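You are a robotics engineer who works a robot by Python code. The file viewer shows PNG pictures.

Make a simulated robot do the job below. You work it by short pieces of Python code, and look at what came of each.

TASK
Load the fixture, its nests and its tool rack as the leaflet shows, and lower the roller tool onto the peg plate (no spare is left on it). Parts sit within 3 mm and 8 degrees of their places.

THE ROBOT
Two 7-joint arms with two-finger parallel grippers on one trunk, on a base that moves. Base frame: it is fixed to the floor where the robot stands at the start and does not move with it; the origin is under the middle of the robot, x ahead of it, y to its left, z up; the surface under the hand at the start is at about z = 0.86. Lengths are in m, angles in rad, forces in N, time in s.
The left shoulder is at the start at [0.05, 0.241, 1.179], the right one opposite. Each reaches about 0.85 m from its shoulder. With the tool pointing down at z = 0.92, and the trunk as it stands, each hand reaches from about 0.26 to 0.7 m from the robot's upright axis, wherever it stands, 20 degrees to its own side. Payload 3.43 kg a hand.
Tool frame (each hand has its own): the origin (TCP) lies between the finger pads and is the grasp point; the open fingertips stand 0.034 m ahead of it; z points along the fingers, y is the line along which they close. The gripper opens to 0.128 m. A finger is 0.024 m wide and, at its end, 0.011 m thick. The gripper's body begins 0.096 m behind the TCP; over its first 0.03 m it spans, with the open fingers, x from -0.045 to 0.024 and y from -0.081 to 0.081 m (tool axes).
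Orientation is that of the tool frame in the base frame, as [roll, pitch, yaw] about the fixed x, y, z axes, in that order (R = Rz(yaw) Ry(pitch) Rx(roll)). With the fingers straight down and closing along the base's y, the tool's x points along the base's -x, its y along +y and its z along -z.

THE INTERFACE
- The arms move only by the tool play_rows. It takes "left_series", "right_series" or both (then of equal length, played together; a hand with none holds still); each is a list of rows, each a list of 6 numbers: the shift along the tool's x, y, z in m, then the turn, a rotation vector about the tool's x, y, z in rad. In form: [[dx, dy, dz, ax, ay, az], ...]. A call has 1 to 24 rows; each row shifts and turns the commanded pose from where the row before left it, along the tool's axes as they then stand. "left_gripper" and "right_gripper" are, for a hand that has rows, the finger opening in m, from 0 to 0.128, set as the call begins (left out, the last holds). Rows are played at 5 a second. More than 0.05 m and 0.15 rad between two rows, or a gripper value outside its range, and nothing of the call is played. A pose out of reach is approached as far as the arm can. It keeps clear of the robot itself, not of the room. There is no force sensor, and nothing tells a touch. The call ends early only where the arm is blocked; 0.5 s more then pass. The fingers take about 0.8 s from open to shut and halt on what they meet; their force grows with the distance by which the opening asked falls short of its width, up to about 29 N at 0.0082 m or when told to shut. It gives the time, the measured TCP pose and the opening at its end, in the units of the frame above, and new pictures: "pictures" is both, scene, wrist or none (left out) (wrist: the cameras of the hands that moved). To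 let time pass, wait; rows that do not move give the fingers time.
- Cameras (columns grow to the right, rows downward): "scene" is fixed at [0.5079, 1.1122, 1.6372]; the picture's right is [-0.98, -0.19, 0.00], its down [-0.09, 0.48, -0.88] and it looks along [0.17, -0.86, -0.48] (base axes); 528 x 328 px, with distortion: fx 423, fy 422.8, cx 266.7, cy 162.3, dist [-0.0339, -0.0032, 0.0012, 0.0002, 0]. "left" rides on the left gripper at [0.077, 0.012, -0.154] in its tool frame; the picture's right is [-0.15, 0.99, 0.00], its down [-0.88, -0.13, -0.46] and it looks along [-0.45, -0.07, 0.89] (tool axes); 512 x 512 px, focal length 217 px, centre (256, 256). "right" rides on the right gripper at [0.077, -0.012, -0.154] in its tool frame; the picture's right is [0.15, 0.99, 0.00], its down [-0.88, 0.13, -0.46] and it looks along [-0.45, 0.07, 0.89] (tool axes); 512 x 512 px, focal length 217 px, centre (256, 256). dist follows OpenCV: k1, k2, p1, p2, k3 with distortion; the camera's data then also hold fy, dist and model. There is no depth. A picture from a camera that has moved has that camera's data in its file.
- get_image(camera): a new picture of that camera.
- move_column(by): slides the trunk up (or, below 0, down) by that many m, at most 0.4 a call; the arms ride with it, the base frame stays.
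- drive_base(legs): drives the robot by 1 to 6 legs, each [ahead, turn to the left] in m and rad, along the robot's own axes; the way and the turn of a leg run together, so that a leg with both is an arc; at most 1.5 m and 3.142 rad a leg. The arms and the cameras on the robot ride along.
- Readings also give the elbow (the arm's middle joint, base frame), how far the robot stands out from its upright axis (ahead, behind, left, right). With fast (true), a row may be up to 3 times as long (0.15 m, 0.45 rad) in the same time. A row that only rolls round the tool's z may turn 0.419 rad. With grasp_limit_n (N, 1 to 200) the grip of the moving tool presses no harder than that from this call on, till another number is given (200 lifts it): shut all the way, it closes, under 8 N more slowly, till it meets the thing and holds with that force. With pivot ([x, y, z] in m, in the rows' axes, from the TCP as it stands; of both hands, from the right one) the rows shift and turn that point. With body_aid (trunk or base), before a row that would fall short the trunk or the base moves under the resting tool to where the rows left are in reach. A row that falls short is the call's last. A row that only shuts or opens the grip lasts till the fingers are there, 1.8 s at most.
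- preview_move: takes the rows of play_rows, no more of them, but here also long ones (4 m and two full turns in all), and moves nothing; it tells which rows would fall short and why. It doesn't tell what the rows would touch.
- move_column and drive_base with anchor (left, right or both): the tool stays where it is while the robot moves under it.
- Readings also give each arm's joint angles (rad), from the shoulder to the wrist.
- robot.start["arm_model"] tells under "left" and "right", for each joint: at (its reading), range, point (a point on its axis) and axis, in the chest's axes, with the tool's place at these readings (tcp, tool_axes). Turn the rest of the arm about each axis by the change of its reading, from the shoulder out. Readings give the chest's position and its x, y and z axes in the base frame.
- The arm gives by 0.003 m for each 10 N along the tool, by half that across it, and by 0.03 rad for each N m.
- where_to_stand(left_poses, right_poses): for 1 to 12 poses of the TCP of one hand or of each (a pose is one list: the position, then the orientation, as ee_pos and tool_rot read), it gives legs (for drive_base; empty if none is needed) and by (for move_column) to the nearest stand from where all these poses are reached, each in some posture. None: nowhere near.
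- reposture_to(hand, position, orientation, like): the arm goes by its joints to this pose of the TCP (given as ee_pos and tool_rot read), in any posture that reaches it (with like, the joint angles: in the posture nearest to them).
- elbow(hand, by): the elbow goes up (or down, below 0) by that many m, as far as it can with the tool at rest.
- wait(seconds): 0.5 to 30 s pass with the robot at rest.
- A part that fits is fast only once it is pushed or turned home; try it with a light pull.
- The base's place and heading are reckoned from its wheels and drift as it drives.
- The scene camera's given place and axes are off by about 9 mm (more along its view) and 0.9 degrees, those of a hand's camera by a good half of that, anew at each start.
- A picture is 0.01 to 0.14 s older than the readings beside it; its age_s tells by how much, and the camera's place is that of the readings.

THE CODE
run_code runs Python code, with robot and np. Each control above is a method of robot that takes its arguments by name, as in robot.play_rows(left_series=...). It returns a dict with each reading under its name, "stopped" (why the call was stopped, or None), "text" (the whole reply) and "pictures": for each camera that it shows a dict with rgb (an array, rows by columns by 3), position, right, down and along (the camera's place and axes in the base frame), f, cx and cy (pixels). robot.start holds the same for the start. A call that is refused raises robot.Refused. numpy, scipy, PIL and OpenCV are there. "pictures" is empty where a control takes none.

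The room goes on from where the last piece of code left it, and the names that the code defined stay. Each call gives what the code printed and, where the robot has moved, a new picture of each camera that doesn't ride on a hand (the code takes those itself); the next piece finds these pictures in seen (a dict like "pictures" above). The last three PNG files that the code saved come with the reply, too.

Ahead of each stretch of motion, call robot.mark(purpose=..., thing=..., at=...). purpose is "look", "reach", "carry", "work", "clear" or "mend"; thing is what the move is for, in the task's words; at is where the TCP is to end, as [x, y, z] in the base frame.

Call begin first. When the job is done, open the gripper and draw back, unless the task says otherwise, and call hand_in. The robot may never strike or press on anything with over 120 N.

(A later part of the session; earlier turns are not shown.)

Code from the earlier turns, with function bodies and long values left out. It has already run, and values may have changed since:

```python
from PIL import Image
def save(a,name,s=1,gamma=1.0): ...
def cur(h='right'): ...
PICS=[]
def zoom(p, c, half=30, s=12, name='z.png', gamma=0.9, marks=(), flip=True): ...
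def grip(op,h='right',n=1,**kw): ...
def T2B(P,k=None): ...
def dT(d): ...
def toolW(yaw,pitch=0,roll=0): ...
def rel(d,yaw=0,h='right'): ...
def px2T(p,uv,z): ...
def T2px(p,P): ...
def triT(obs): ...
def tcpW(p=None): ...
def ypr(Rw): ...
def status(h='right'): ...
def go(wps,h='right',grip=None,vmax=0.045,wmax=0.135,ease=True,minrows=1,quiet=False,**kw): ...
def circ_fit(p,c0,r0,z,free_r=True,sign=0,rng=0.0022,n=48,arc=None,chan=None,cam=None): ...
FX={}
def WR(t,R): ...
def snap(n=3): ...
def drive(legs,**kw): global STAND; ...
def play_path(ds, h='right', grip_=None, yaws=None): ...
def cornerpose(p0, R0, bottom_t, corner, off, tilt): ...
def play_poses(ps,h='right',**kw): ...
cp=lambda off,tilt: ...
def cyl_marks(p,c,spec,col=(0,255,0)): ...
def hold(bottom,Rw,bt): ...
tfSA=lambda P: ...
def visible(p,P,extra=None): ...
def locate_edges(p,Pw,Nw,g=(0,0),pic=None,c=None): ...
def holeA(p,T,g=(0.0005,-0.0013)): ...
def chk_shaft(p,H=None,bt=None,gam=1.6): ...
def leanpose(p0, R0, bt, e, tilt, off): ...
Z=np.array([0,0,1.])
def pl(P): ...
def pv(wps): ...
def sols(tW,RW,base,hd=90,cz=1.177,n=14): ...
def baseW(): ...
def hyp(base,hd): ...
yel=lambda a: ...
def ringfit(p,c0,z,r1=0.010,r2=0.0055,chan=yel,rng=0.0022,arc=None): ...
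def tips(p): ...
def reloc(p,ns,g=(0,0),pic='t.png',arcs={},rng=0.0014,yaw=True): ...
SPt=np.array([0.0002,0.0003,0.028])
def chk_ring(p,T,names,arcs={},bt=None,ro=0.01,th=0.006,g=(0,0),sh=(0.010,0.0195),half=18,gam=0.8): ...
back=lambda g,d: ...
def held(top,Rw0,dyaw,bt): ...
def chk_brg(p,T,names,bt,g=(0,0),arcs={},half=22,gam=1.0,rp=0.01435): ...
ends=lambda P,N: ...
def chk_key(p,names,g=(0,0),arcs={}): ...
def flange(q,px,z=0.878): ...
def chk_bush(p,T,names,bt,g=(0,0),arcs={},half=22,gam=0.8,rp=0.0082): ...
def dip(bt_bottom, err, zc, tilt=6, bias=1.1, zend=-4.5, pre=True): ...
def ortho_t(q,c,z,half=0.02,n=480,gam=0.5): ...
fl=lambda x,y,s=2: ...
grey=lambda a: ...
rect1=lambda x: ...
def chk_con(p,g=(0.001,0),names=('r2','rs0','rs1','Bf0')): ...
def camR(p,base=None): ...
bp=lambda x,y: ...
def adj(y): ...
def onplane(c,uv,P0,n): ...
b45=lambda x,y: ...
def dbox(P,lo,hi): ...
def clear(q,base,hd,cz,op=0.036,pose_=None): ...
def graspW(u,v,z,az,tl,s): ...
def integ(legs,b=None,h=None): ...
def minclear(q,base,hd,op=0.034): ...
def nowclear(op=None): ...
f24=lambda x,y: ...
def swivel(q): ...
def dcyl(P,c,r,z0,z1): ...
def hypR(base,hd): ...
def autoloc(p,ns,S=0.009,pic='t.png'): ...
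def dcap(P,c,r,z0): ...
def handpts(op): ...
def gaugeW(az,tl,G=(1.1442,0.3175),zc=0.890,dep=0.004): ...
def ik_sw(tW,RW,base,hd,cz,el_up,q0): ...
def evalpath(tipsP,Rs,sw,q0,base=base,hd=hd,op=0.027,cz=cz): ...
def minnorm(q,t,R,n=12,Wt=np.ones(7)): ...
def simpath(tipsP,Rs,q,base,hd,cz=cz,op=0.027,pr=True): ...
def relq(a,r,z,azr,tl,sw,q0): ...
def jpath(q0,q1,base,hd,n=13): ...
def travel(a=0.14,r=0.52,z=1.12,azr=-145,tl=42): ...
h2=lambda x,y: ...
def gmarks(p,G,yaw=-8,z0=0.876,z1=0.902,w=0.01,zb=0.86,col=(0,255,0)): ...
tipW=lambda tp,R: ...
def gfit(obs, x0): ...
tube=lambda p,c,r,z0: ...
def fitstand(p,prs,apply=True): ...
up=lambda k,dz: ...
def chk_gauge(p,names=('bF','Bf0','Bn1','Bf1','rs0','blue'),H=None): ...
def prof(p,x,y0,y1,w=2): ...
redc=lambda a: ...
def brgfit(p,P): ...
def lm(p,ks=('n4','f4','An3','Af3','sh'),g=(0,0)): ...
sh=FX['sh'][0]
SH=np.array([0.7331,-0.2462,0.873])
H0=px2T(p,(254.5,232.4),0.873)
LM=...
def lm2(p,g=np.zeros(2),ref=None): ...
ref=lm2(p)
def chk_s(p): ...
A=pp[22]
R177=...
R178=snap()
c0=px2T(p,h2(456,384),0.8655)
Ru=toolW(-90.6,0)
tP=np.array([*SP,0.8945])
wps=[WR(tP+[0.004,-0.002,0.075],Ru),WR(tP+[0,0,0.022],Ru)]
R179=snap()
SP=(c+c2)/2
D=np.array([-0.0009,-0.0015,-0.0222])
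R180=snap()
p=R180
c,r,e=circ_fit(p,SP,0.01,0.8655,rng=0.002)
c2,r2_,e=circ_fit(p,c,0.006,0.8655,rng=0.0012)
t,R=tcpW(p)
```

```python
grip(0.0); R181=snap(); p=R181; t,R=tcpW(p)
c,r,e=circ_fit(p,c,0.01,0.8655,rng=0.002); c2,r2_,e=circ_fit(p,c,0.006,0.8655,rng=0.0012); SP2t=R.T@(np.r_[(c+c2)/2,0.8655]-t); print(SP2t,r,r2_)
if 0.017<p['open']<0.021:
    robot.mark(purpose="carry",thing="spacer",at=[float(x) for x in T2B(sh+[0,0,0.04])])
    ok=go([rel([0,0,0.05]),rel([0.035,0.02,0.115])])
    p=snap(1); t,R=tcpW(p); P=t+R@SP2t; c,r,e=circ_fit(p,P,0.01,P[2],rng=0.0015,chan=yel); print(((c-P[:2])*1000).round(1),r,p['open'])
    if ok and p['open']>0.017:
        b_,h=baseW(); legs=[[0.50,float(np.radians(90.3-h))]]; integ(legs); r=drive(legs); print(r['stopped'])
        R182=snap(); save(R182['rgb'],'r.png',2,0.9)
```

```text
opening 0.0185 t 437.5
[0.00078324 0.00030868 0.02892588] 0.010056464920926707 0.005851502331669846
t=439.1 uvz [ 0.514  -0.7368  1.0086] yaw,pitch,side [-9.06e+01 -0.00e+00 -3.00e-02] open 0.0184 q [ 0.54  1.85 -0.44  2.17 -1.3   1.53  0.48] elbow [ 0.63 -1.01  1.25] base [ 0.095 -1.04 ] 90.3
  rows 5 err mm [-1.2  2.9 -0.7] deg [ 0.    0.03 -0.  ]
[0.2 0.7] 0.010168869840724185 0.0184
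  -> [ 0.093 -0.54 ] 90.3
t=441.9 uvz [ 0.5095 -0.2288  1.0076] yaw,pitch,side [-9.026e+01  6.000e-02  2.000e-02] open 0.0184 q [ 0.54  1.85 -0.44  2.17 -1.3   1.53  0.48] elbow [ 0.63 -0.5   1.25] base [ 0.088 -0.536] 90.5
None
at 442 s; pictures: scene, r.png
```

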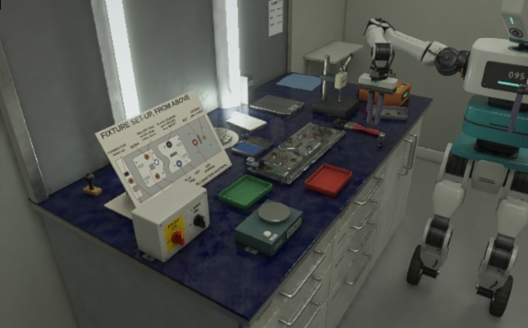

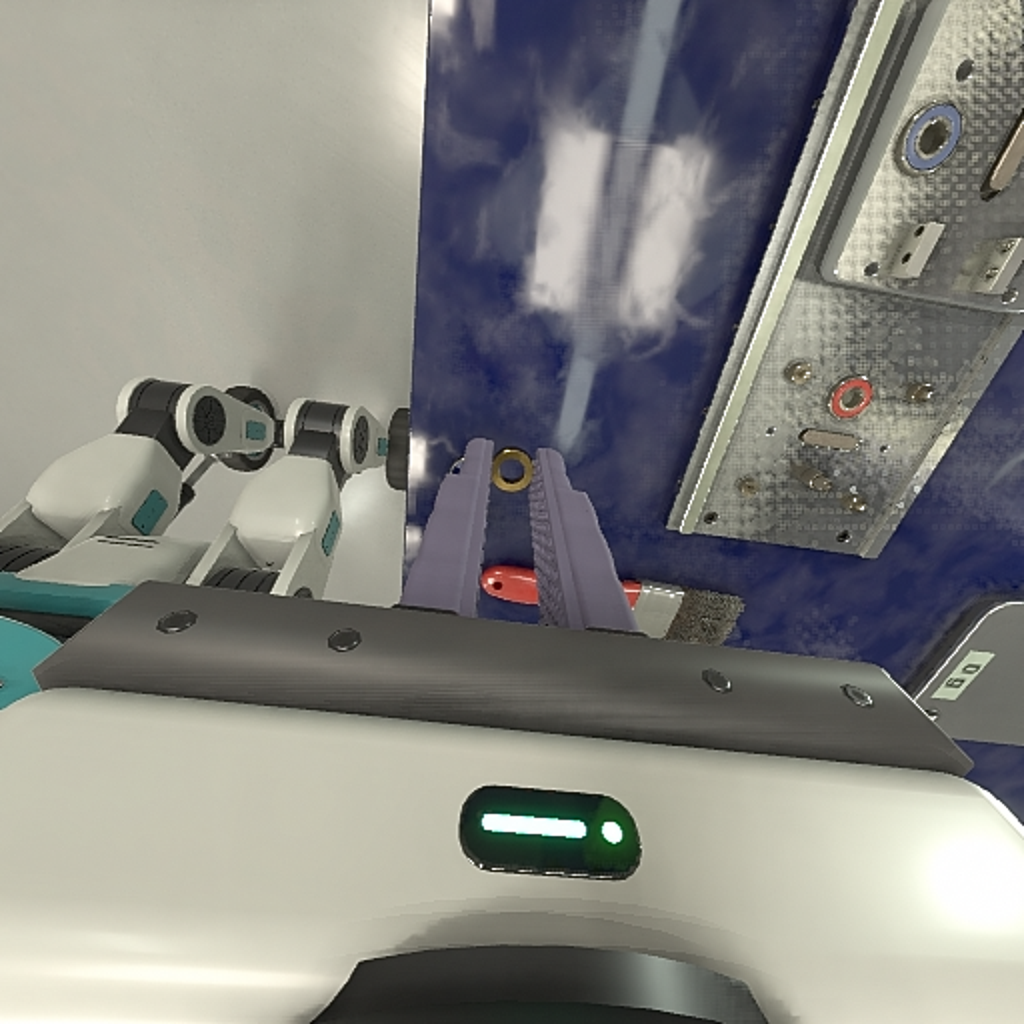

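```python
p=R182
fitstand(p,[(h2(797,373),FX['n4'][0]),(h2(920,392),FX['f4'][0]),(h2(748,485),FX['n5'][0]),(h2(854,502),FX['f5'][0]),(h2(771,431),FX['s2'][0]),(h2(871,269),FX['An3'][0]),(h2(1010,297),FX['Af3'][0]),(h2(964,70),FX['An2'][0])]); status()
ims=[]
for q in(R177,R182):
    c=T2px(q,SH+[0,0,0.01]); ims.append(zoom(q,c,16,14,None,1.0,marks=cyl_marks(q,SH,[(0.0061,0.873)],(255,0,0))+cyl_marks(q,SH,[(0.0059,0.883),(0.004,0.8925)]),flip=False)); ims.append(zoom(q,c,16,14,None,1.0,flip=False))
Image.fromarray(np.vstack([np.hstack(ims[:2]),np.hstack(ims[2:])])).save('z.png')
wps=[hold(SH+[-0.04,-0.002,0.075],Ru,SP2t),hold(SH+[0,0,0.0195+0.006+0.012],Ru,SP2t)]; s=pv(wps); print(s)
if s=='OK':
    go(wps); R183=snap(); p=R183; t,R=tcpW(p); P=t+R@SP2t; print(P,dT(p['tcp'][0]-cur()[0])*1000)
    mk=cyl_marks(p,SH,[(0.0061,0.873),(0.0059,0.883),(0.004,0.8925)],(255,0,0))+cyl_marks(p,P,[(0.01,P[2]),(0.006,P[2])]); c=T2px(p,P-[0,0,0.01])
    Image.fromarray(np.hstack([zoom(p,c,22,12,None,0.9,marks=mk,flip=False),zoom(p,c,22,12,None,0.9,flip=False)])).save('a.png'); zoom(p,(256,215),90,5,'r.png',1.0,flip=False)
```

```text
shift [ 7.4 -2.7] deg 0.36 res [[2.5, 1.6], [1.3, -0.8], [0.4, -1.1], [0.5, -1.2], [-1.5, 1.5], [-1.1, -0.1], [-2.0, -0.7], [-0.2, 0.7]]
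t=441.9 uvz [ 0.5173 -0.2328  1.0076] yaw,pitch,side [-8.99e+01  6.00e-02  2.00e-02] open 0.0184 q [ 0.54  1.85 -0.44  2.17 -1.3   1.53  0.48] elbow [ 0.64 -0.51  1.25] base [ 0.098 -0.542] 90.9
OK
t=444.0 uvz [ 0.7331 -0.2452  0.9412] yaw,pitch,side [-9.059e+01 -1.700e-01 -9.000e-02] open 0.0184 q [ 0.6   1.9  -0.91  1.55 -1.29  1.3  -0.26] elbow [ 0.64 -0.52  1.25] base [ 0.098 -0.542] 90.9
  rows 7 err mm [0.3 1.8 1.8] deg [0.17 0.09 0.01]
[ 0.73407777 -0.24556622  0.91268864] [1.02244278 0.56927861 2.18728147]
at 444 s; pictures: scene, z.png, a.png, r.png
```

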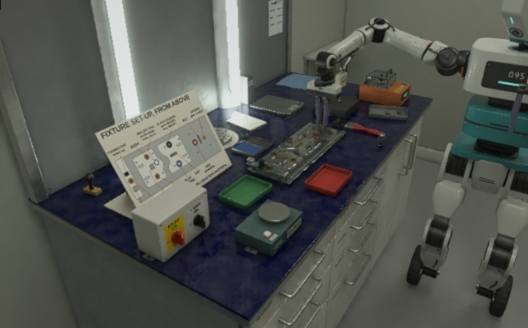

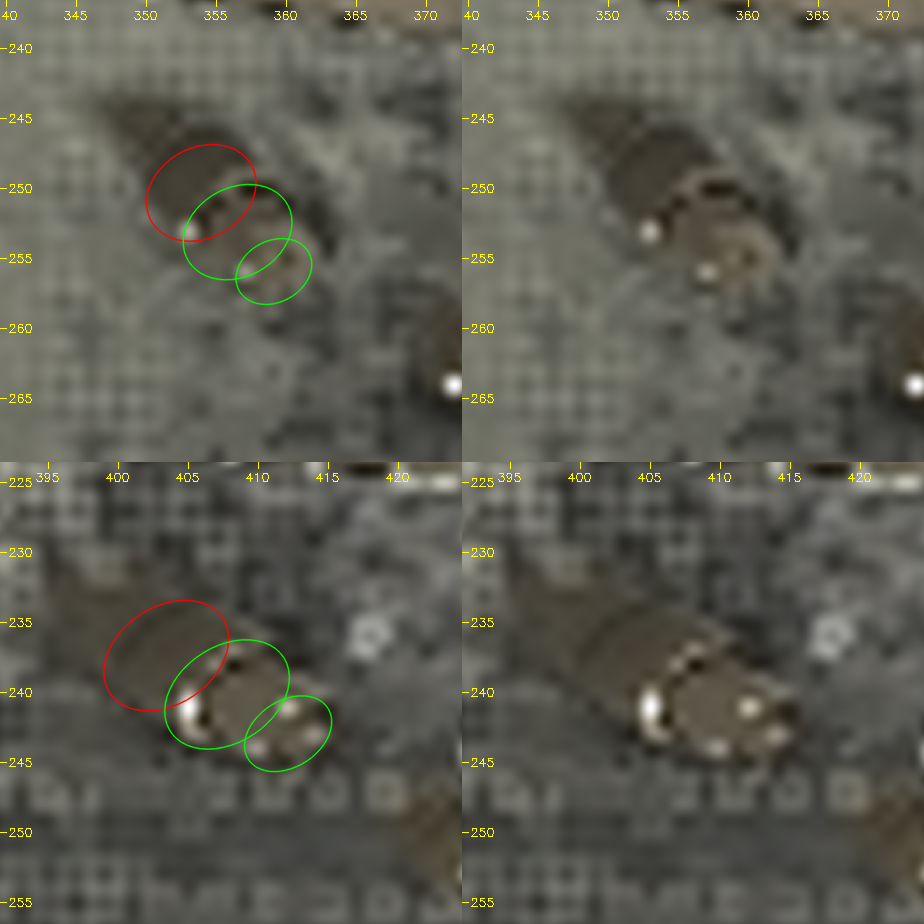

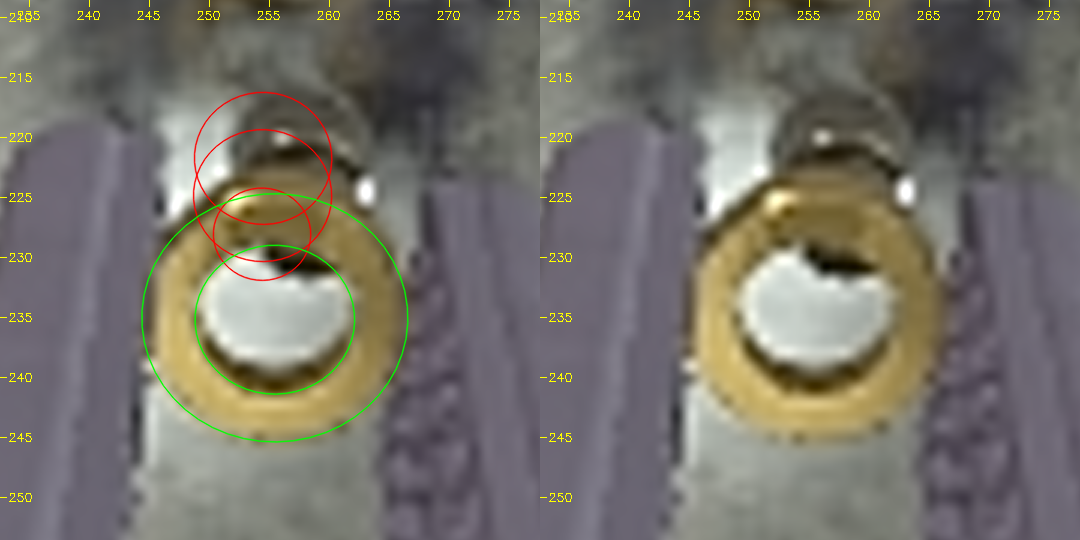

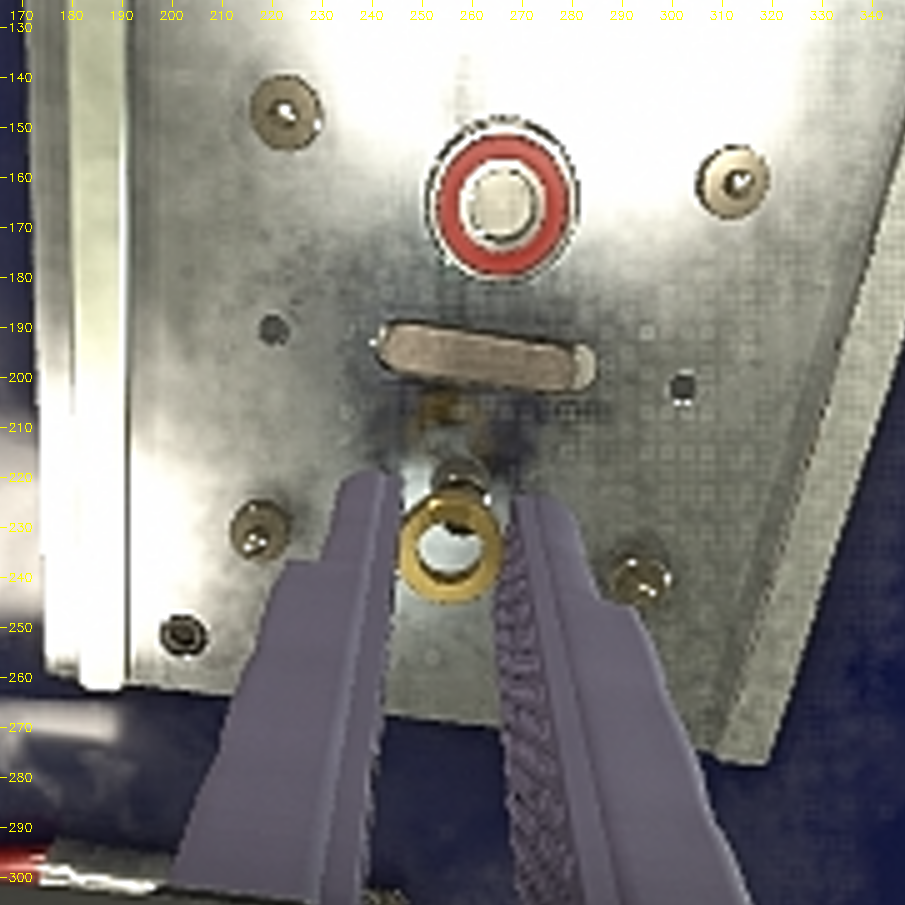

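```python
LM2={k:LM[k] for k in('f5','f4','s1')}; LM_all=LM; LM=LM2
p=R183; d=lm2(p,g=np.array([0.0025,0.0005]),ref=ref); H=H0+d; print(H,px2T(p,(257.8,221.9),0.873))
t,R=tcpW(p); P=t+R@SP2t; c,r,e=circ_fit(p,P,0.01,P[2],rng=0.001,chan=yel); print('in hand',((c-P[:2])*1000).round(2),r)
def chk_sp(p,g=np.array([0.0025,0.0005]),dH=np.zeros(3)):
    H=H0+lm2(p,g=g,ref=ref)+dH; t,R=tcpW(p); P=t+R@SP2t; rl=P-H-[0,0,0.006]; print('bottom rel',(rl*1000).round(1),'tcp-cmd',(dT(p['tcp'][0]-cur()[0])*1000).round(1),'read-cmd',(dT(p['tcp_read'][0]-cur()[0])*1000).round(1))
    mk=cyl_marks(p,H,[(0.0061,0.873),(0.0059,0.883),(0.004,0.8925)],(255,0,0))+cyl_marks(p,P,[(0.01,P[2]),(0.006,P[2])]); c=(256,231)
    Image.fromarray(np.hstack([zoom(p,c,17,15,None,0.9,marks=mk,flip=False),zoom(p,c,17,15,None,0.9,flip=False)])).save('z.png'); return rl
rl=chk_sp(p)
```

```text
lm [[2.2, 1.6], [1.8, 2.3], [2.0, 1.6], [1.6, 1.0]]
[ 0.7359483  -0.24504148  0.873     ] [ 0.73667874 -0.24582923  0.873     ]
in hand [0.08 0.28] 0.009860833721909813
lm [[2.2, 1.6], [1.8, 2.3], [2.0, 1.6], [1.6, 1.0]]
bottom rel [-1.9 -0.5 33.7] tcp-cmd [1.  0.6 2.2] read-cmd [0.3 1.8 1.8]
at 444 s; pictures: z.png
```

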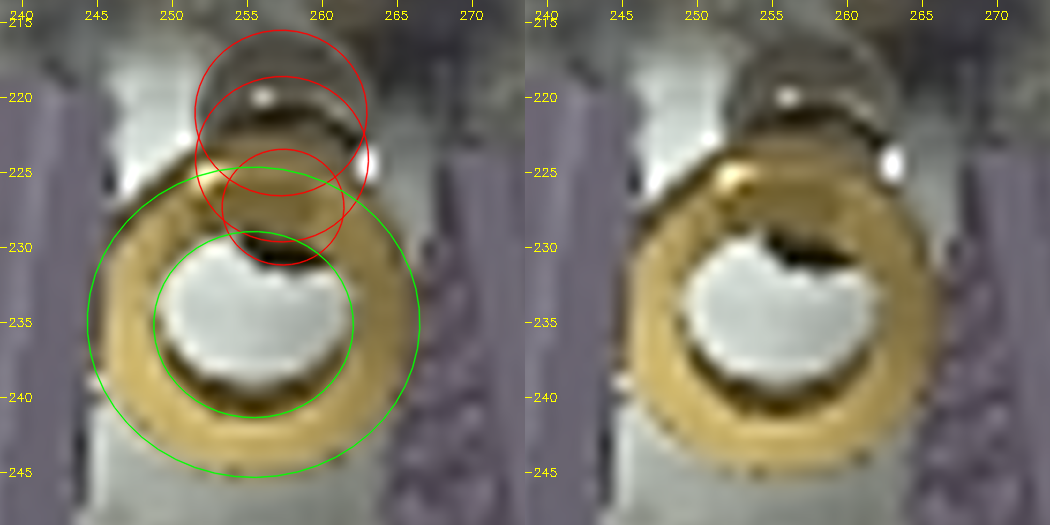

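```python
play_path([[0.002,0.0002,-0.006],[0.0025,0.0003,-0.011],[0.0025,0.0003,-0.016],[0.0025,0.0003,-0.0188]])
R184=snap(); dH=np.array([0.0005,-0.0003,0]); rl=chk_sp(R184,dH=dH)
```

```text
t=445.1 uvz [ 0.7344 -0.246   0.922 ] yaw,pitch,side [-9.059e+01 -1.700e-01 -9.000e-02] open 0.0184 q [ 0.59  1.88 -0.94  1.54 -1.29  1.25 -0.26] elbow [ 0.64 -0.52  1.24] base [ 0.098 -0.542] 90.9
  err mm [-0.9  0.7  1.4]
lm [[1.1, -0.4], [2.4, 3.5], [1.6, -0.1], [2.4, 2.4]]
bottom rel [-0.6  1.4 13.9] tcp-cmd [0.3 1.4 1.2] read-cmd [-0.9  0.7  1.4]
at 445 s; pictures: scene, z.png
```

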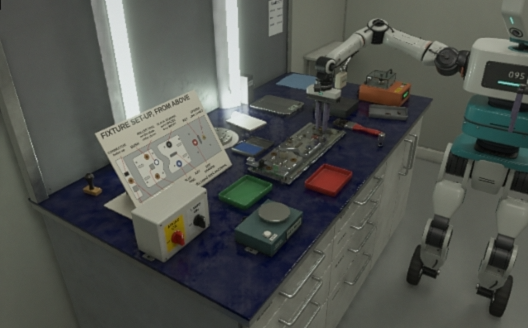

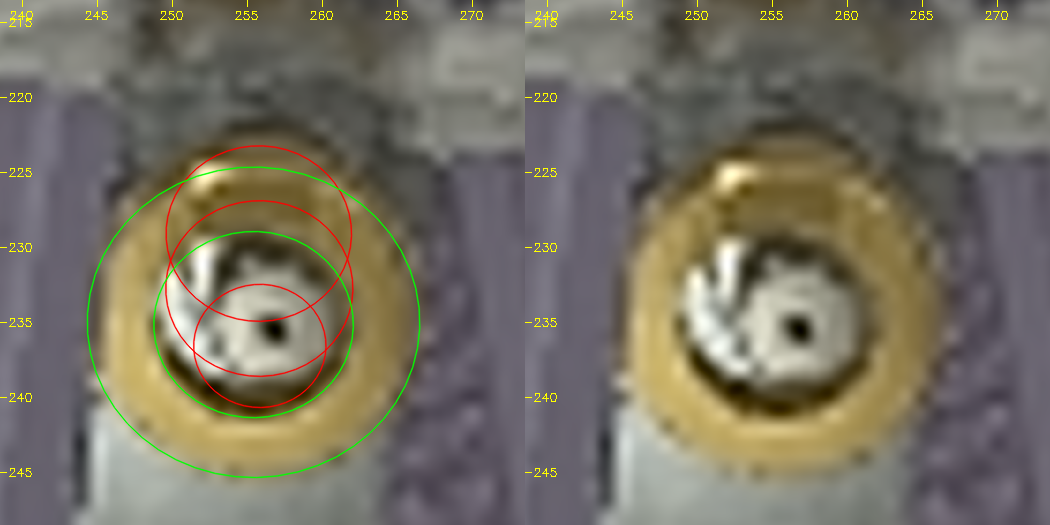

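```python
play_path([[0.0012,-0.0003,-0.0008],[0.0012,-0.0003,-0.002]])
R185=snap(); rl=chk_sp(R185,dH=dH)
```

```text
t=445.7 uvz [ 0.7353 -0.2477  0.9206] yaw,pitch,side [-9.059e+01 -1.700e-01 -9.000e-02] open 0.0184 q [ 0.59  1.88 -0.95  1.54 -1.29  1.25 -0.26] elbow [ 0.64 -0.52  1.24] base [ 0.098 -0.542] 90.9
  err mm [-1.2 -0.7  2. ]
lm [[4.3, 0.8], [1.9, 1.1], [2.1, 0.7], [2.1, -0.0]]
bottom rel [-0.1 -2.  11.4] tcp-cmd [-0.2 -2.   0.7] read-cmd [-1.2 -0.7  2. ]
at 446 s; pictures: scene, z.png
```

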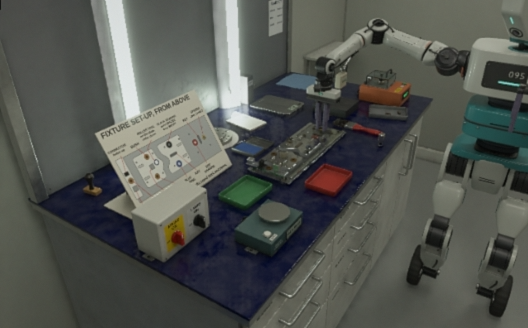

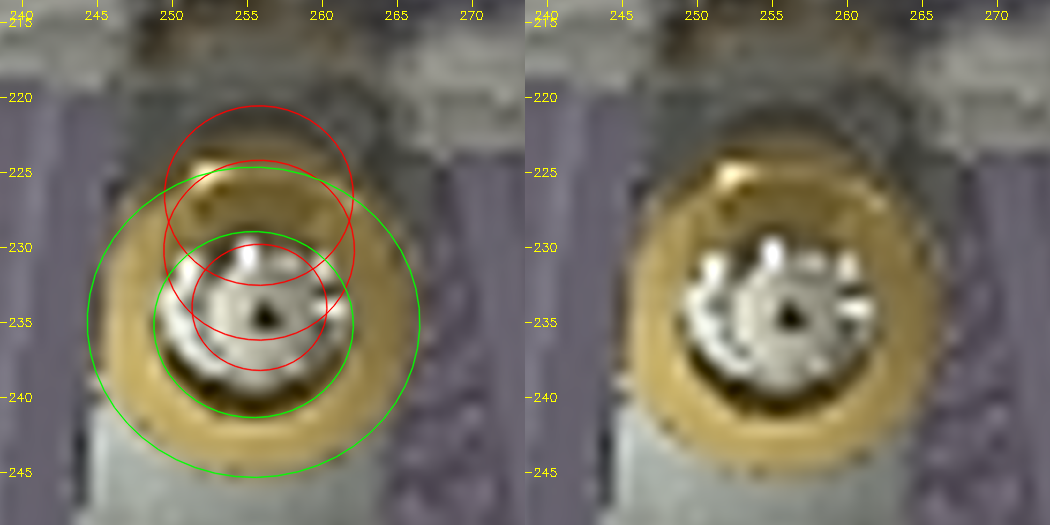

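```python
play_path([[0.0007,0.0011,0],[0.0007,0.0011,-0.0008]])
R186=snap(); rl=chk_sp(R186,dH=dH)
```

```text
t=446.3 uvz [ 0.7368 -0.2447  0.9177] yaw,pitch,side [-90.59  -0.17  -0.21] open 0.0184 q [ 0.59  1.87 -0.95  1.53 -1.29  1.25 -0.27] elbow [ 0.64 -0.52  1.24] base [ 0.098 -0.542] 90.9
  err mm [-0.4  1.2 -0.1]
lm [[4.6, 0.9], [3.2, 2.7], [3.6, 2.2], [3.2, 1.5]]
bottom rel [ 0.3  0.2 10.8] tcp-cmd [0.7 0.2 0.9] read-cmd [-0.4  1.2 -0.1]
at 446 s; pictures: scene, z.png
```

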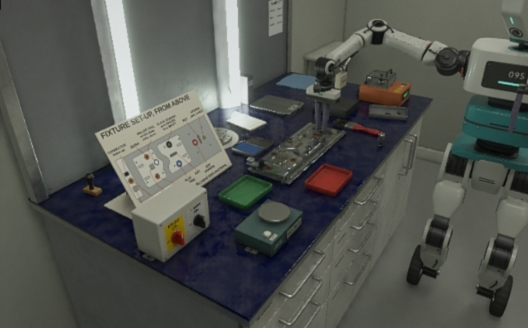

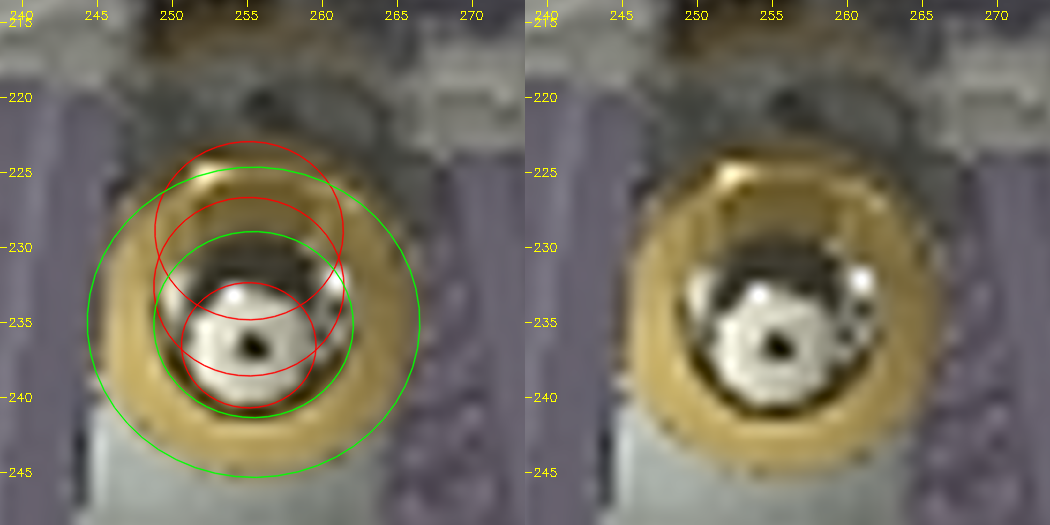

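```python
play_path([[0,0,-0.0015],[0,0,-0.0032],[0,0,-0.0052],[0,0,-0.007]])
R187=snap(); rl=chk_sp(R187,dH=dH)
```

```text
t=447.3 uvz [ 0.7366 -0.245   0.9172] yaw,pitch,side [-9.07e+01 -4.00e-01  2.00e-02] open 0.0184 q [ 0.59  1.87 -0.95  1.53 -1.29  1.24 -0.27] elbow [ 0.64 -0.52  1.24] base [ 0.098 -0.542] 90.9
  err mm [-0.6  0.8  6.4]
lm [[3.6, 2.0], [1.7, 2.4], [2.2, 2.2], [1.8, 1.3]]
bottom rel [ 0.2 -0.3 10.2] tcp-cmd [-0.7 -0.3  7.3] read-cmd [-0.6  0.8  6.4]
at 447 s; pictures: scene, z.png
```

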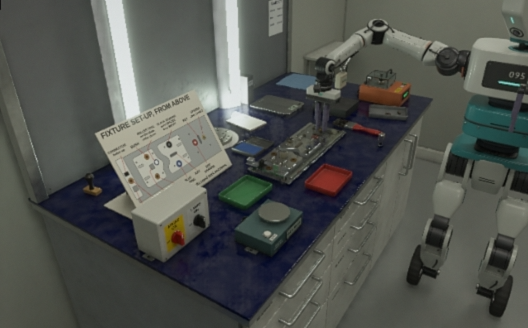

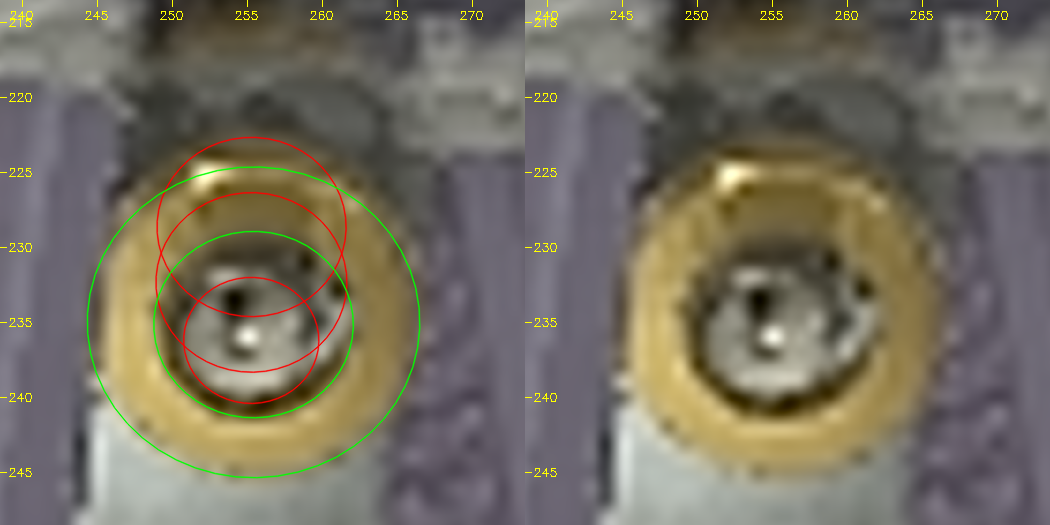

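```python
play_path([[0,0,0.004],[-0.0001,0.0002,0.0058],[-0.0004,0.0007,0.0058],[-0.0005,0.0009,0.005]])
R188=snap(); rl=chk_sp(R188,dH=dH)
```

```text
t=448.4 uvz [ 0.7373 -0.2448  0.9199] yaw,pitch,side [-9.059e+01 -1.700e-01  3.000e-02] open 0.0184 q [ 0.58  1.87 -0.94  1.53 -1.3   1.25 -0.26] elbow [ 0.64 -0.52  1.24] base [ 0.098 -0.542] 90.9
  err mm [0.6 0.1 4.1]
lm [[3.7, 1.5], [1.6, 1.8], [1.6, 1.2], [1.7, 0.7]]
bottom rel [-0.2  0.3 10.8] tcp-cmd [-1.  -1.1  2.9] read-cmd [0.6 0.1 4.1]
at 448 s; pictures: scene, z.png
```

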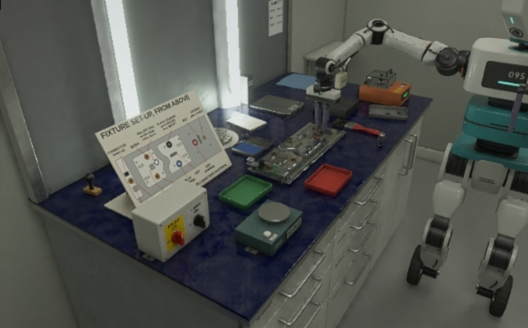

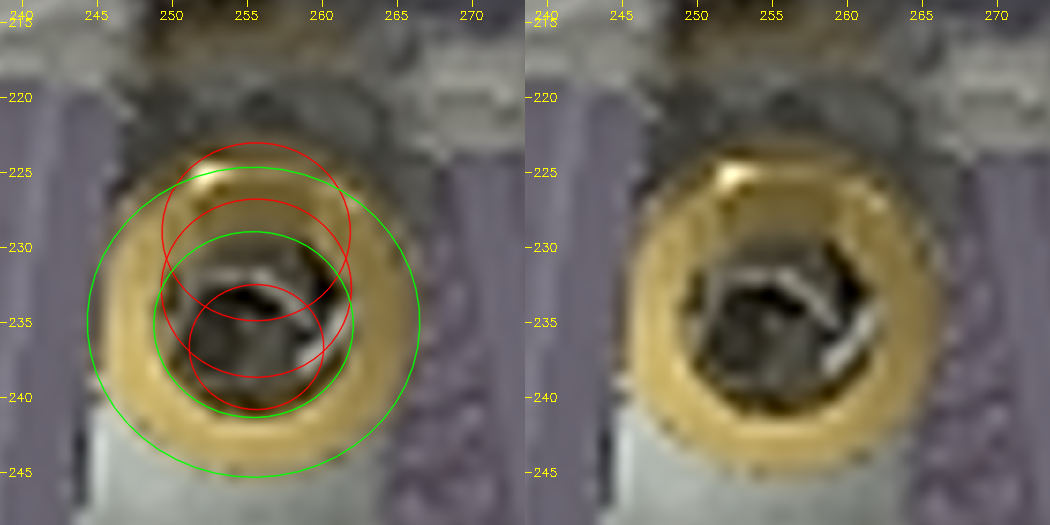

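```python
pc,Rc=cur(); bt=SP2t+[0,0,0.006]; e=np.array([-0.53,0.85,0])
L=lambda tl,d,z:leanpose(pc,Rc,bt,e,tl,(e*d+Z*z)/1000)
play_poses([L(-3.5,-0.9,3.0),L(-7,-1.5,2.3),L(-7,-0.6,1.6),L(-7,0.4,1.3),L(-7,1.1,1.0),L(-3.5,0.9,0.3),L(0,0.4,-0.4),L(0,-0.3,-2.0)])
R189=snap(); rl=chk_sp(R189,dH=dH)
```

```text
t=450.2 uvz [ 0.7364 -0.2445  0.9181] yaw,pitch,side [-9.07e+01 -2.30e-01 -9.00e-02] open 0.0184 q [ 0.58  1.87 -0.94  1.53 -1.29  1.24 -0.27] elbow [ 0.64 -0.52  1.25] base [ 0.098 -0.542] 90.9
  err mm [-0.4  0.8  4.3]
lm [[5.7, 2.3], [2.6, 2.3], [2.7, 1.7], [2.6, 1.2]]
bottom rel [ 0.3  0.1 10.6] tcp-cmd [ 0.4 -0.5  4.7] read-cmd [-0.4  0.8  4.3]
at 450 s; pictures: scene, z.png
```

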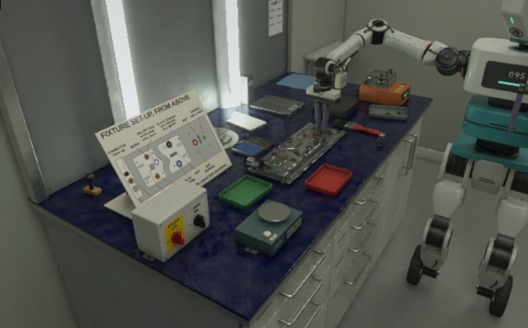

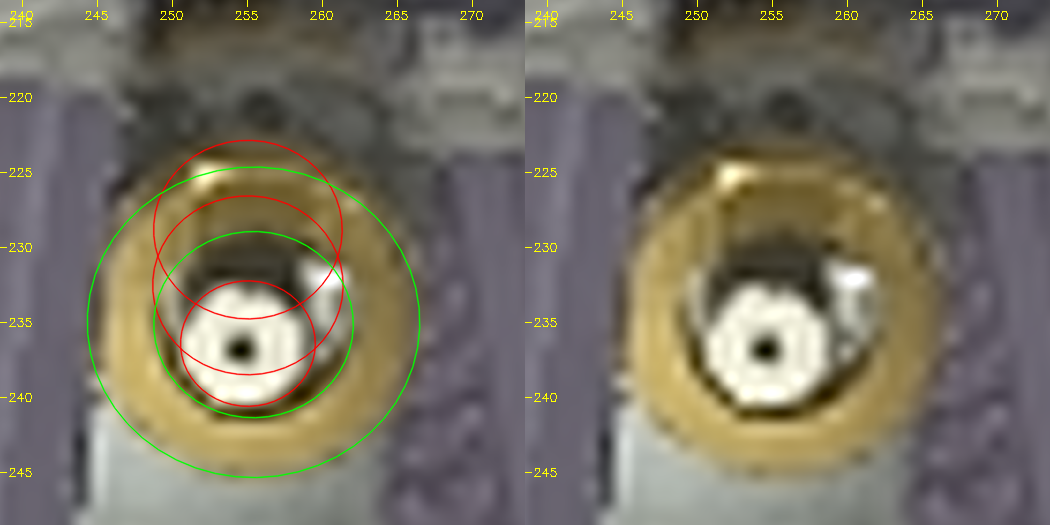

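```python
play_path([[0,0,0.003],[-0.0003,0,0.005],[-0.0011,0,0.005]])
R190=snap(); rl=chk_sp(R190,dH=dH)
```

```text
t=451.0 uvz [ 0.7355 -0.2451  0.9195] yaw,pitch,side [-9.07e+01 -2.90e-01 -9.00e-02] open 0.0184 q [ 0.58  1.87 -0.94  1.53 -1.29  1.25 -0.27] elbow [ 0.64 -0.52  1.24] base [ 0.098 -0.542] 90.9
  err mm [-0.2  0.1  0.7]
lm [[1.7, 0.7], [2.0, 2.4], [2.1, 2.1], [2.3, 1.4]]
bottom rel [ 0.4  0.6 10.9] tcp-cmd [ 1.  -0.3 -0. ] read-cmd [-0.2  0.1  0.7]
at 451 s; pictures: scene, z.png
```

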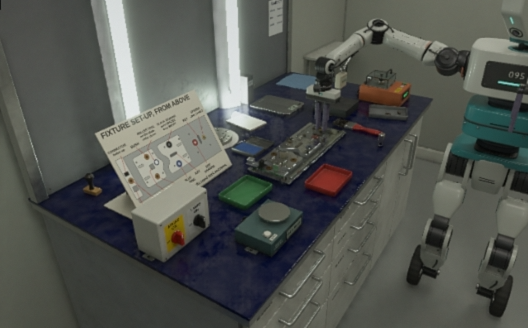

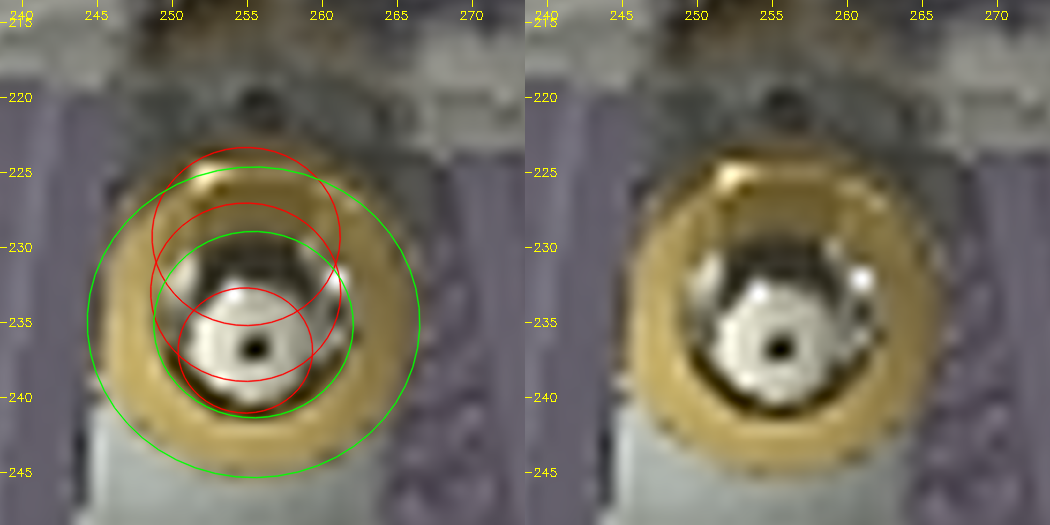

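```python
play_path([[0,0,-0.001],[0,0,-0.0022]])
R191=snap(); rl=chk_sp(R191,dH=dH)
c=[p for p,k in PICS if 'tcp' in p and 0.0178<p.get('open',0)<0.0192 and abs(ypr(tcpW(p)[1])[1])<5 and abs(tips(p)[0]-0.78)<0.01 and abs(tips(p)[1]+0.068)<0.01]
print([(p['id'],tips(p).round(4)) for p in c])
Image.fromarray(np.hstack([zoom(p,(256,235),13,11,None,0.9,flip=False) for p in c[-4:]+[R191]])).save('a.png')
```

```text
t=451.7 uvz [ 0.7366 -0.2462  0.9196] yaw,pitch,side [-9.07e+01 -2.90e-01 -9.00e-02] open 0.0184 q [ 0.58  1.88 -0.95  1.54 -1.29  1.24 -0.26] elbow [ 0.64 -0.52  1.25] base [ 0.098 -0.542] 90.9
  err mm [ 0.9 -0.9  3. ]
lm [[3.1, 1.8], [1.7, 2.2], [1.7, 1.9], [1.9, 1.1]]
bottom rel [-0.4 -0.2 10. ] tcp-cmd [-0.1 -1.1  1.3] read-cmd [ 0.9 -0.9  3. ]
[(76, array([ 0.7809, -0.0688,  0.9213])), (77, array([ 0.7817, -0.0651,  0.9023])), (78, array([ 0.7809, -0.0659,  0.9029])), (79, array([ 0.781 , -0.0666,  0.8985]))]
at 452 s; pictures: scene, z.png, a.png
```

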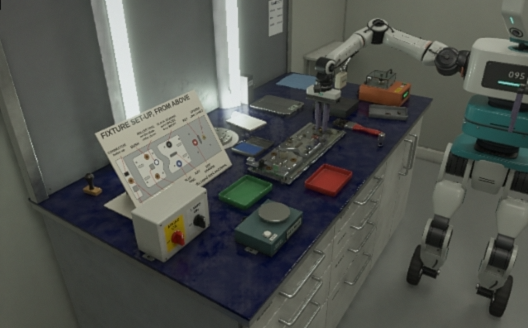

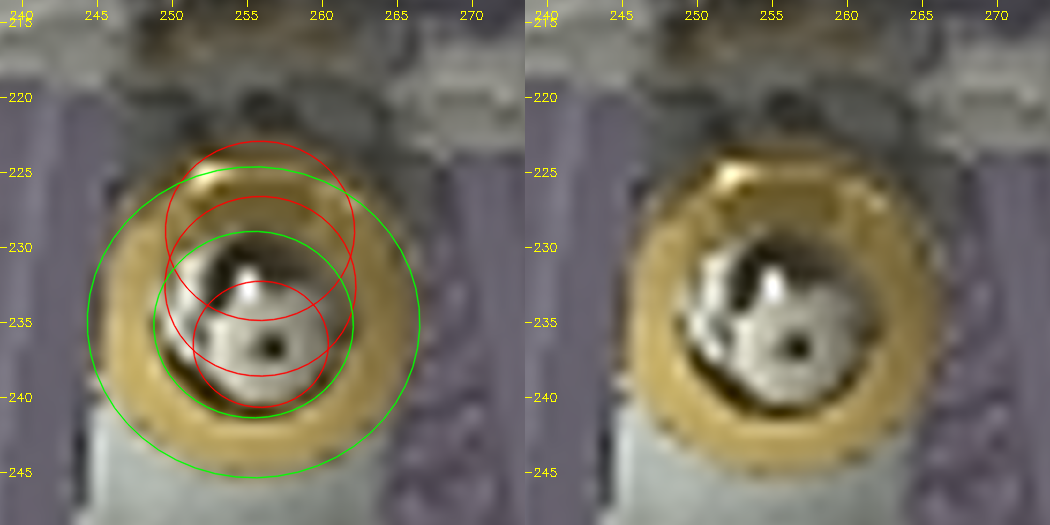

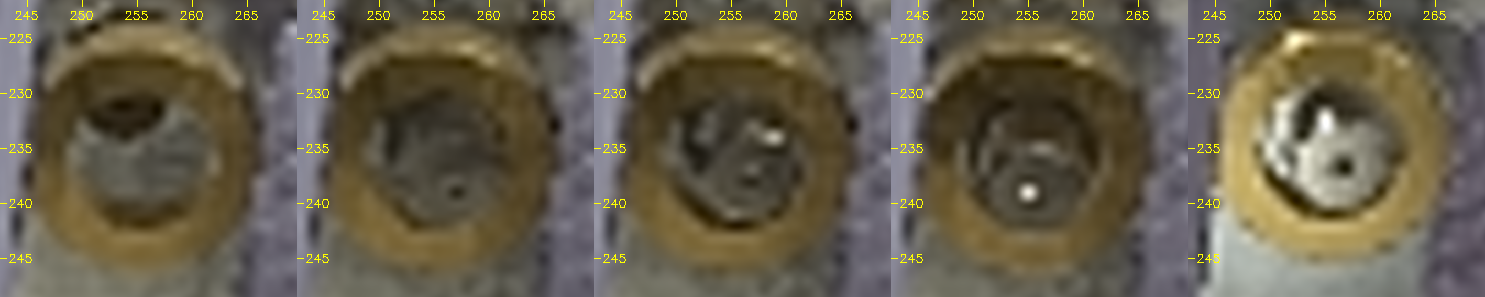

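```python
play_path([[0.0005,0,0],[0.001,0,-0.0002],[0.0015,0,-0.0004],[0.0019,0,-0.0007]])
R192=snap(); rl=chk_sp(R192,dH=dH)
```

```text
t=452.8 uvz [ 0.7368 -0.2456  0.919 ] yaw,pitch,side [-9.07e+01 -2.30e-01 -9.00e-02] open 0.0184 q [ 0.58  1.87 -0.94  1.53 -1.29  1.24 -0.27] elbow [ 0.64 -0.51  1.24] base [ 0.098 -0.542] 90.9
  err mm [-0.9 -0.4  3.1]
lm [[5.1, 2.4], [2.0, 1.6], [2.4, 1.4], [2.1, 0.5]]
bottom rel [ 0.4 -0.4 10.8] tcp-cmd [-0.7 -1.6  2.8] read-cmd [-0.9 -0.4  3.1]
at 453 s; pictures: scene, z.png
```

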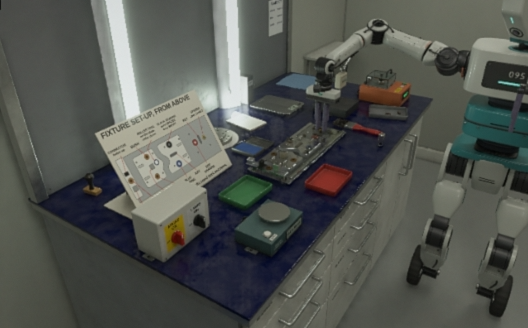

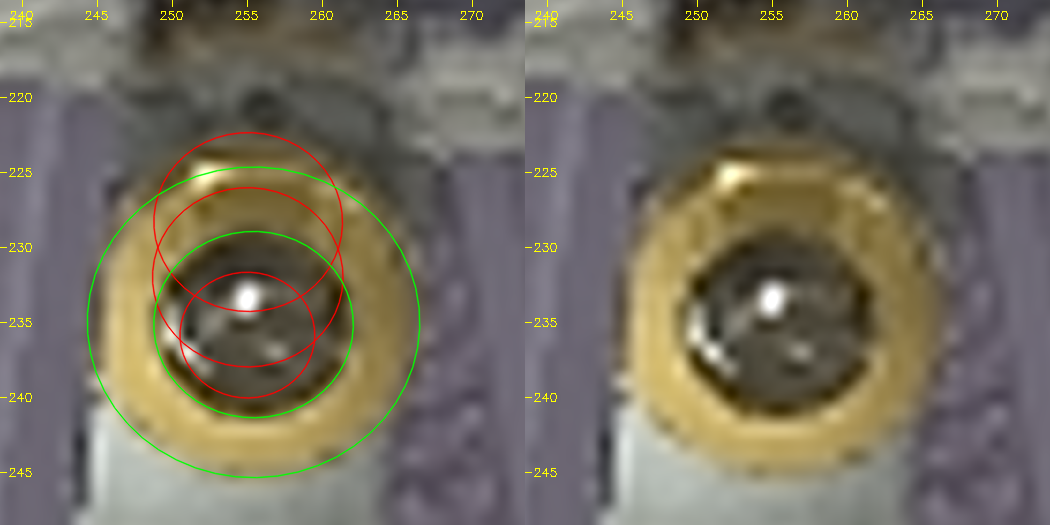

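```python
play_path([[0.0004,0.0001,0.0008],[0.0008,0.0002,0.001],[0.0012,0.0003,0.001],[0.0015,0.0003,0.0008]])
R193=snap(); rl=chk_sp(R193,dH=dH)
```

```text
t=454.0 uvz [ 0.7378 -0.2446  0.9191] yaw,pitch,side [-90.7   -0.29  -0.15] open 0.0184 q [ 0.58  1.87 -0.94  1.52 -1.28  1.25 -0.28] elbow [ 0.64 -0.51  1.25] base [ 0.098 -0.542] 90.9
  err mm [-1.3  0.3  2.4]
lm [[4.0, 0.4], [2.3, 2.0], [2.7, 1.6], [2.3, 0.9]]
bottom rel [ 1.9  0.6 10.7] tcp-cmd [-0.4 -1.1  1.8] read-cmd [-1.3  0.3  2.4]
at 454 s; pictures: scene, z.png
```

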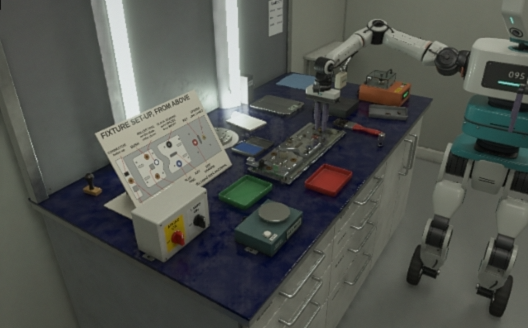

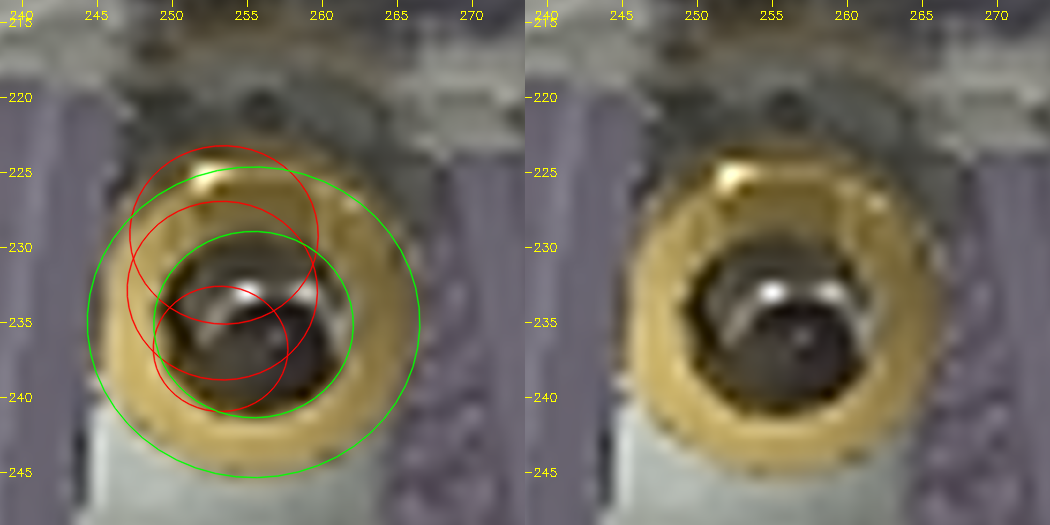

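```python
pc,Rc=cur(); bt=SP2t+[0,0,0.006]; e=np.array([1.0,0.15,0]); e/=np.linalg.norm(e)
L=lambda tl,d,z:leanpose(pc,Rc,bt,e,tl,(e*d+Z*z)/1000)
play_poses([L(2.5,0.2,-0.2),L(5,0.3,-0.7),L(6.5,0.2,-1.5),L(6,0.0,-2.3)])
R194=snap(); rl=chk_sp(R194,dH=dH)
```

```text
t=455.1 uvz [ 0.7415 -0.2431  0.9163] yaw,pitch,side [-90.71   1.22  -6.05] open 0.0184 q [ 0.58  1.8  -0.91  1.38 -1.22  1.36 -0.38] elbow [ 0.64 -0.5   1.23] base [ 0.098 -0.542] 90.9
  err mm [-1.3  1.2  2. ]
lm [[1.6, 1.1], [2.7, 2.8], [2.6, 2.1], [2.6, 1.6]]
bottom rel [2.5 1.  8.6] tcp-cmd [-0.3  0.   2.1] read-cmd [-1.3  1.2  2. ]
at 455 s; pictures: scene, z.png
```

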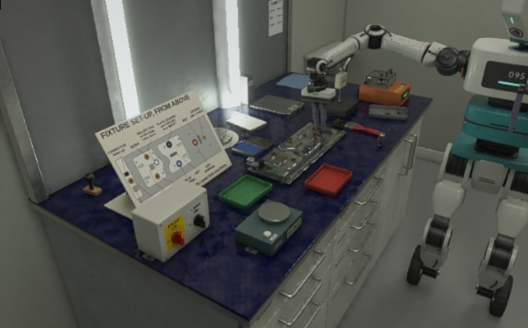

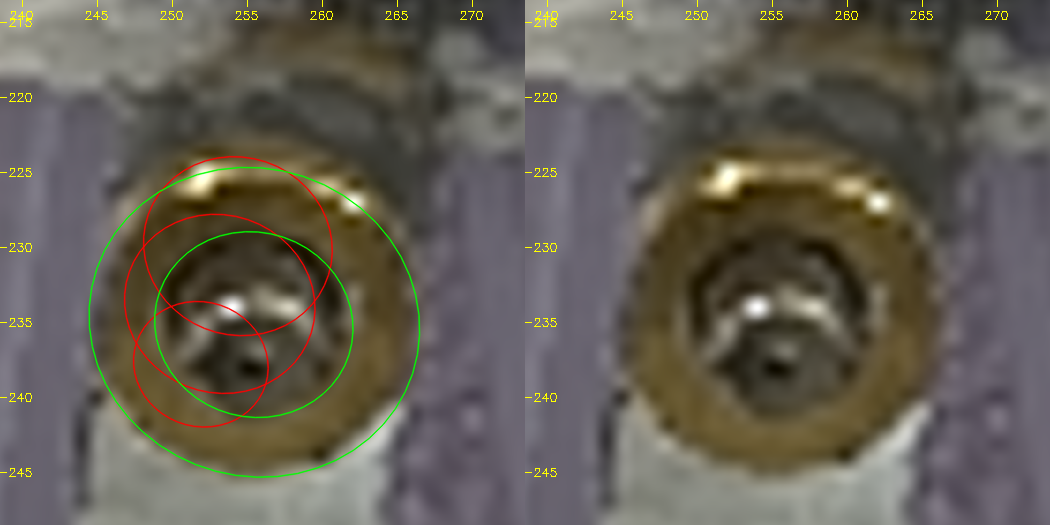

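```python
L2=lambda tl,x,y,z:leanpose(pc,Rc,bt,e,tl,np.array([x,y,z])/1000)
play_poses([L2(5,-0.5,-0.2,-3.6),L2(3,-1.3,-0.5,-5.2),L2(1,-2.1,-0.8,-7.0),L2(0,-2.5,-0.9,-8.8),L2(0,-2.6,-0.9,-10.0)])
R195=snap(); rl=chk_sp(R195,dH=dH)
```

```text
t=456.5 uvz [ 0.7362 -0.2471  0.9088] yaw,pitch,side [-90.59  -0.23  -0.15] open 0.0184 q [ 0.56  1.86 -0.96  1.53 -1.29  1.22 -0.27] elbow [ 0.64 -0.52  1.24] base [ 0.098 -0.542] 90.9
  err mm [-0.4 -1.3  2.1]
lm [[2.4, -1.1], [2.5, 2.9], [2.7, 2.7], [2.8, 1.8]]
bottom rel [ 1.  -0.3 -0.5] tcp-cmd [ 1.4 -0.1  0.7] read-cmd [-0.4 -1.3  2.1]
at 457 s; pictures: scene, z.png
```

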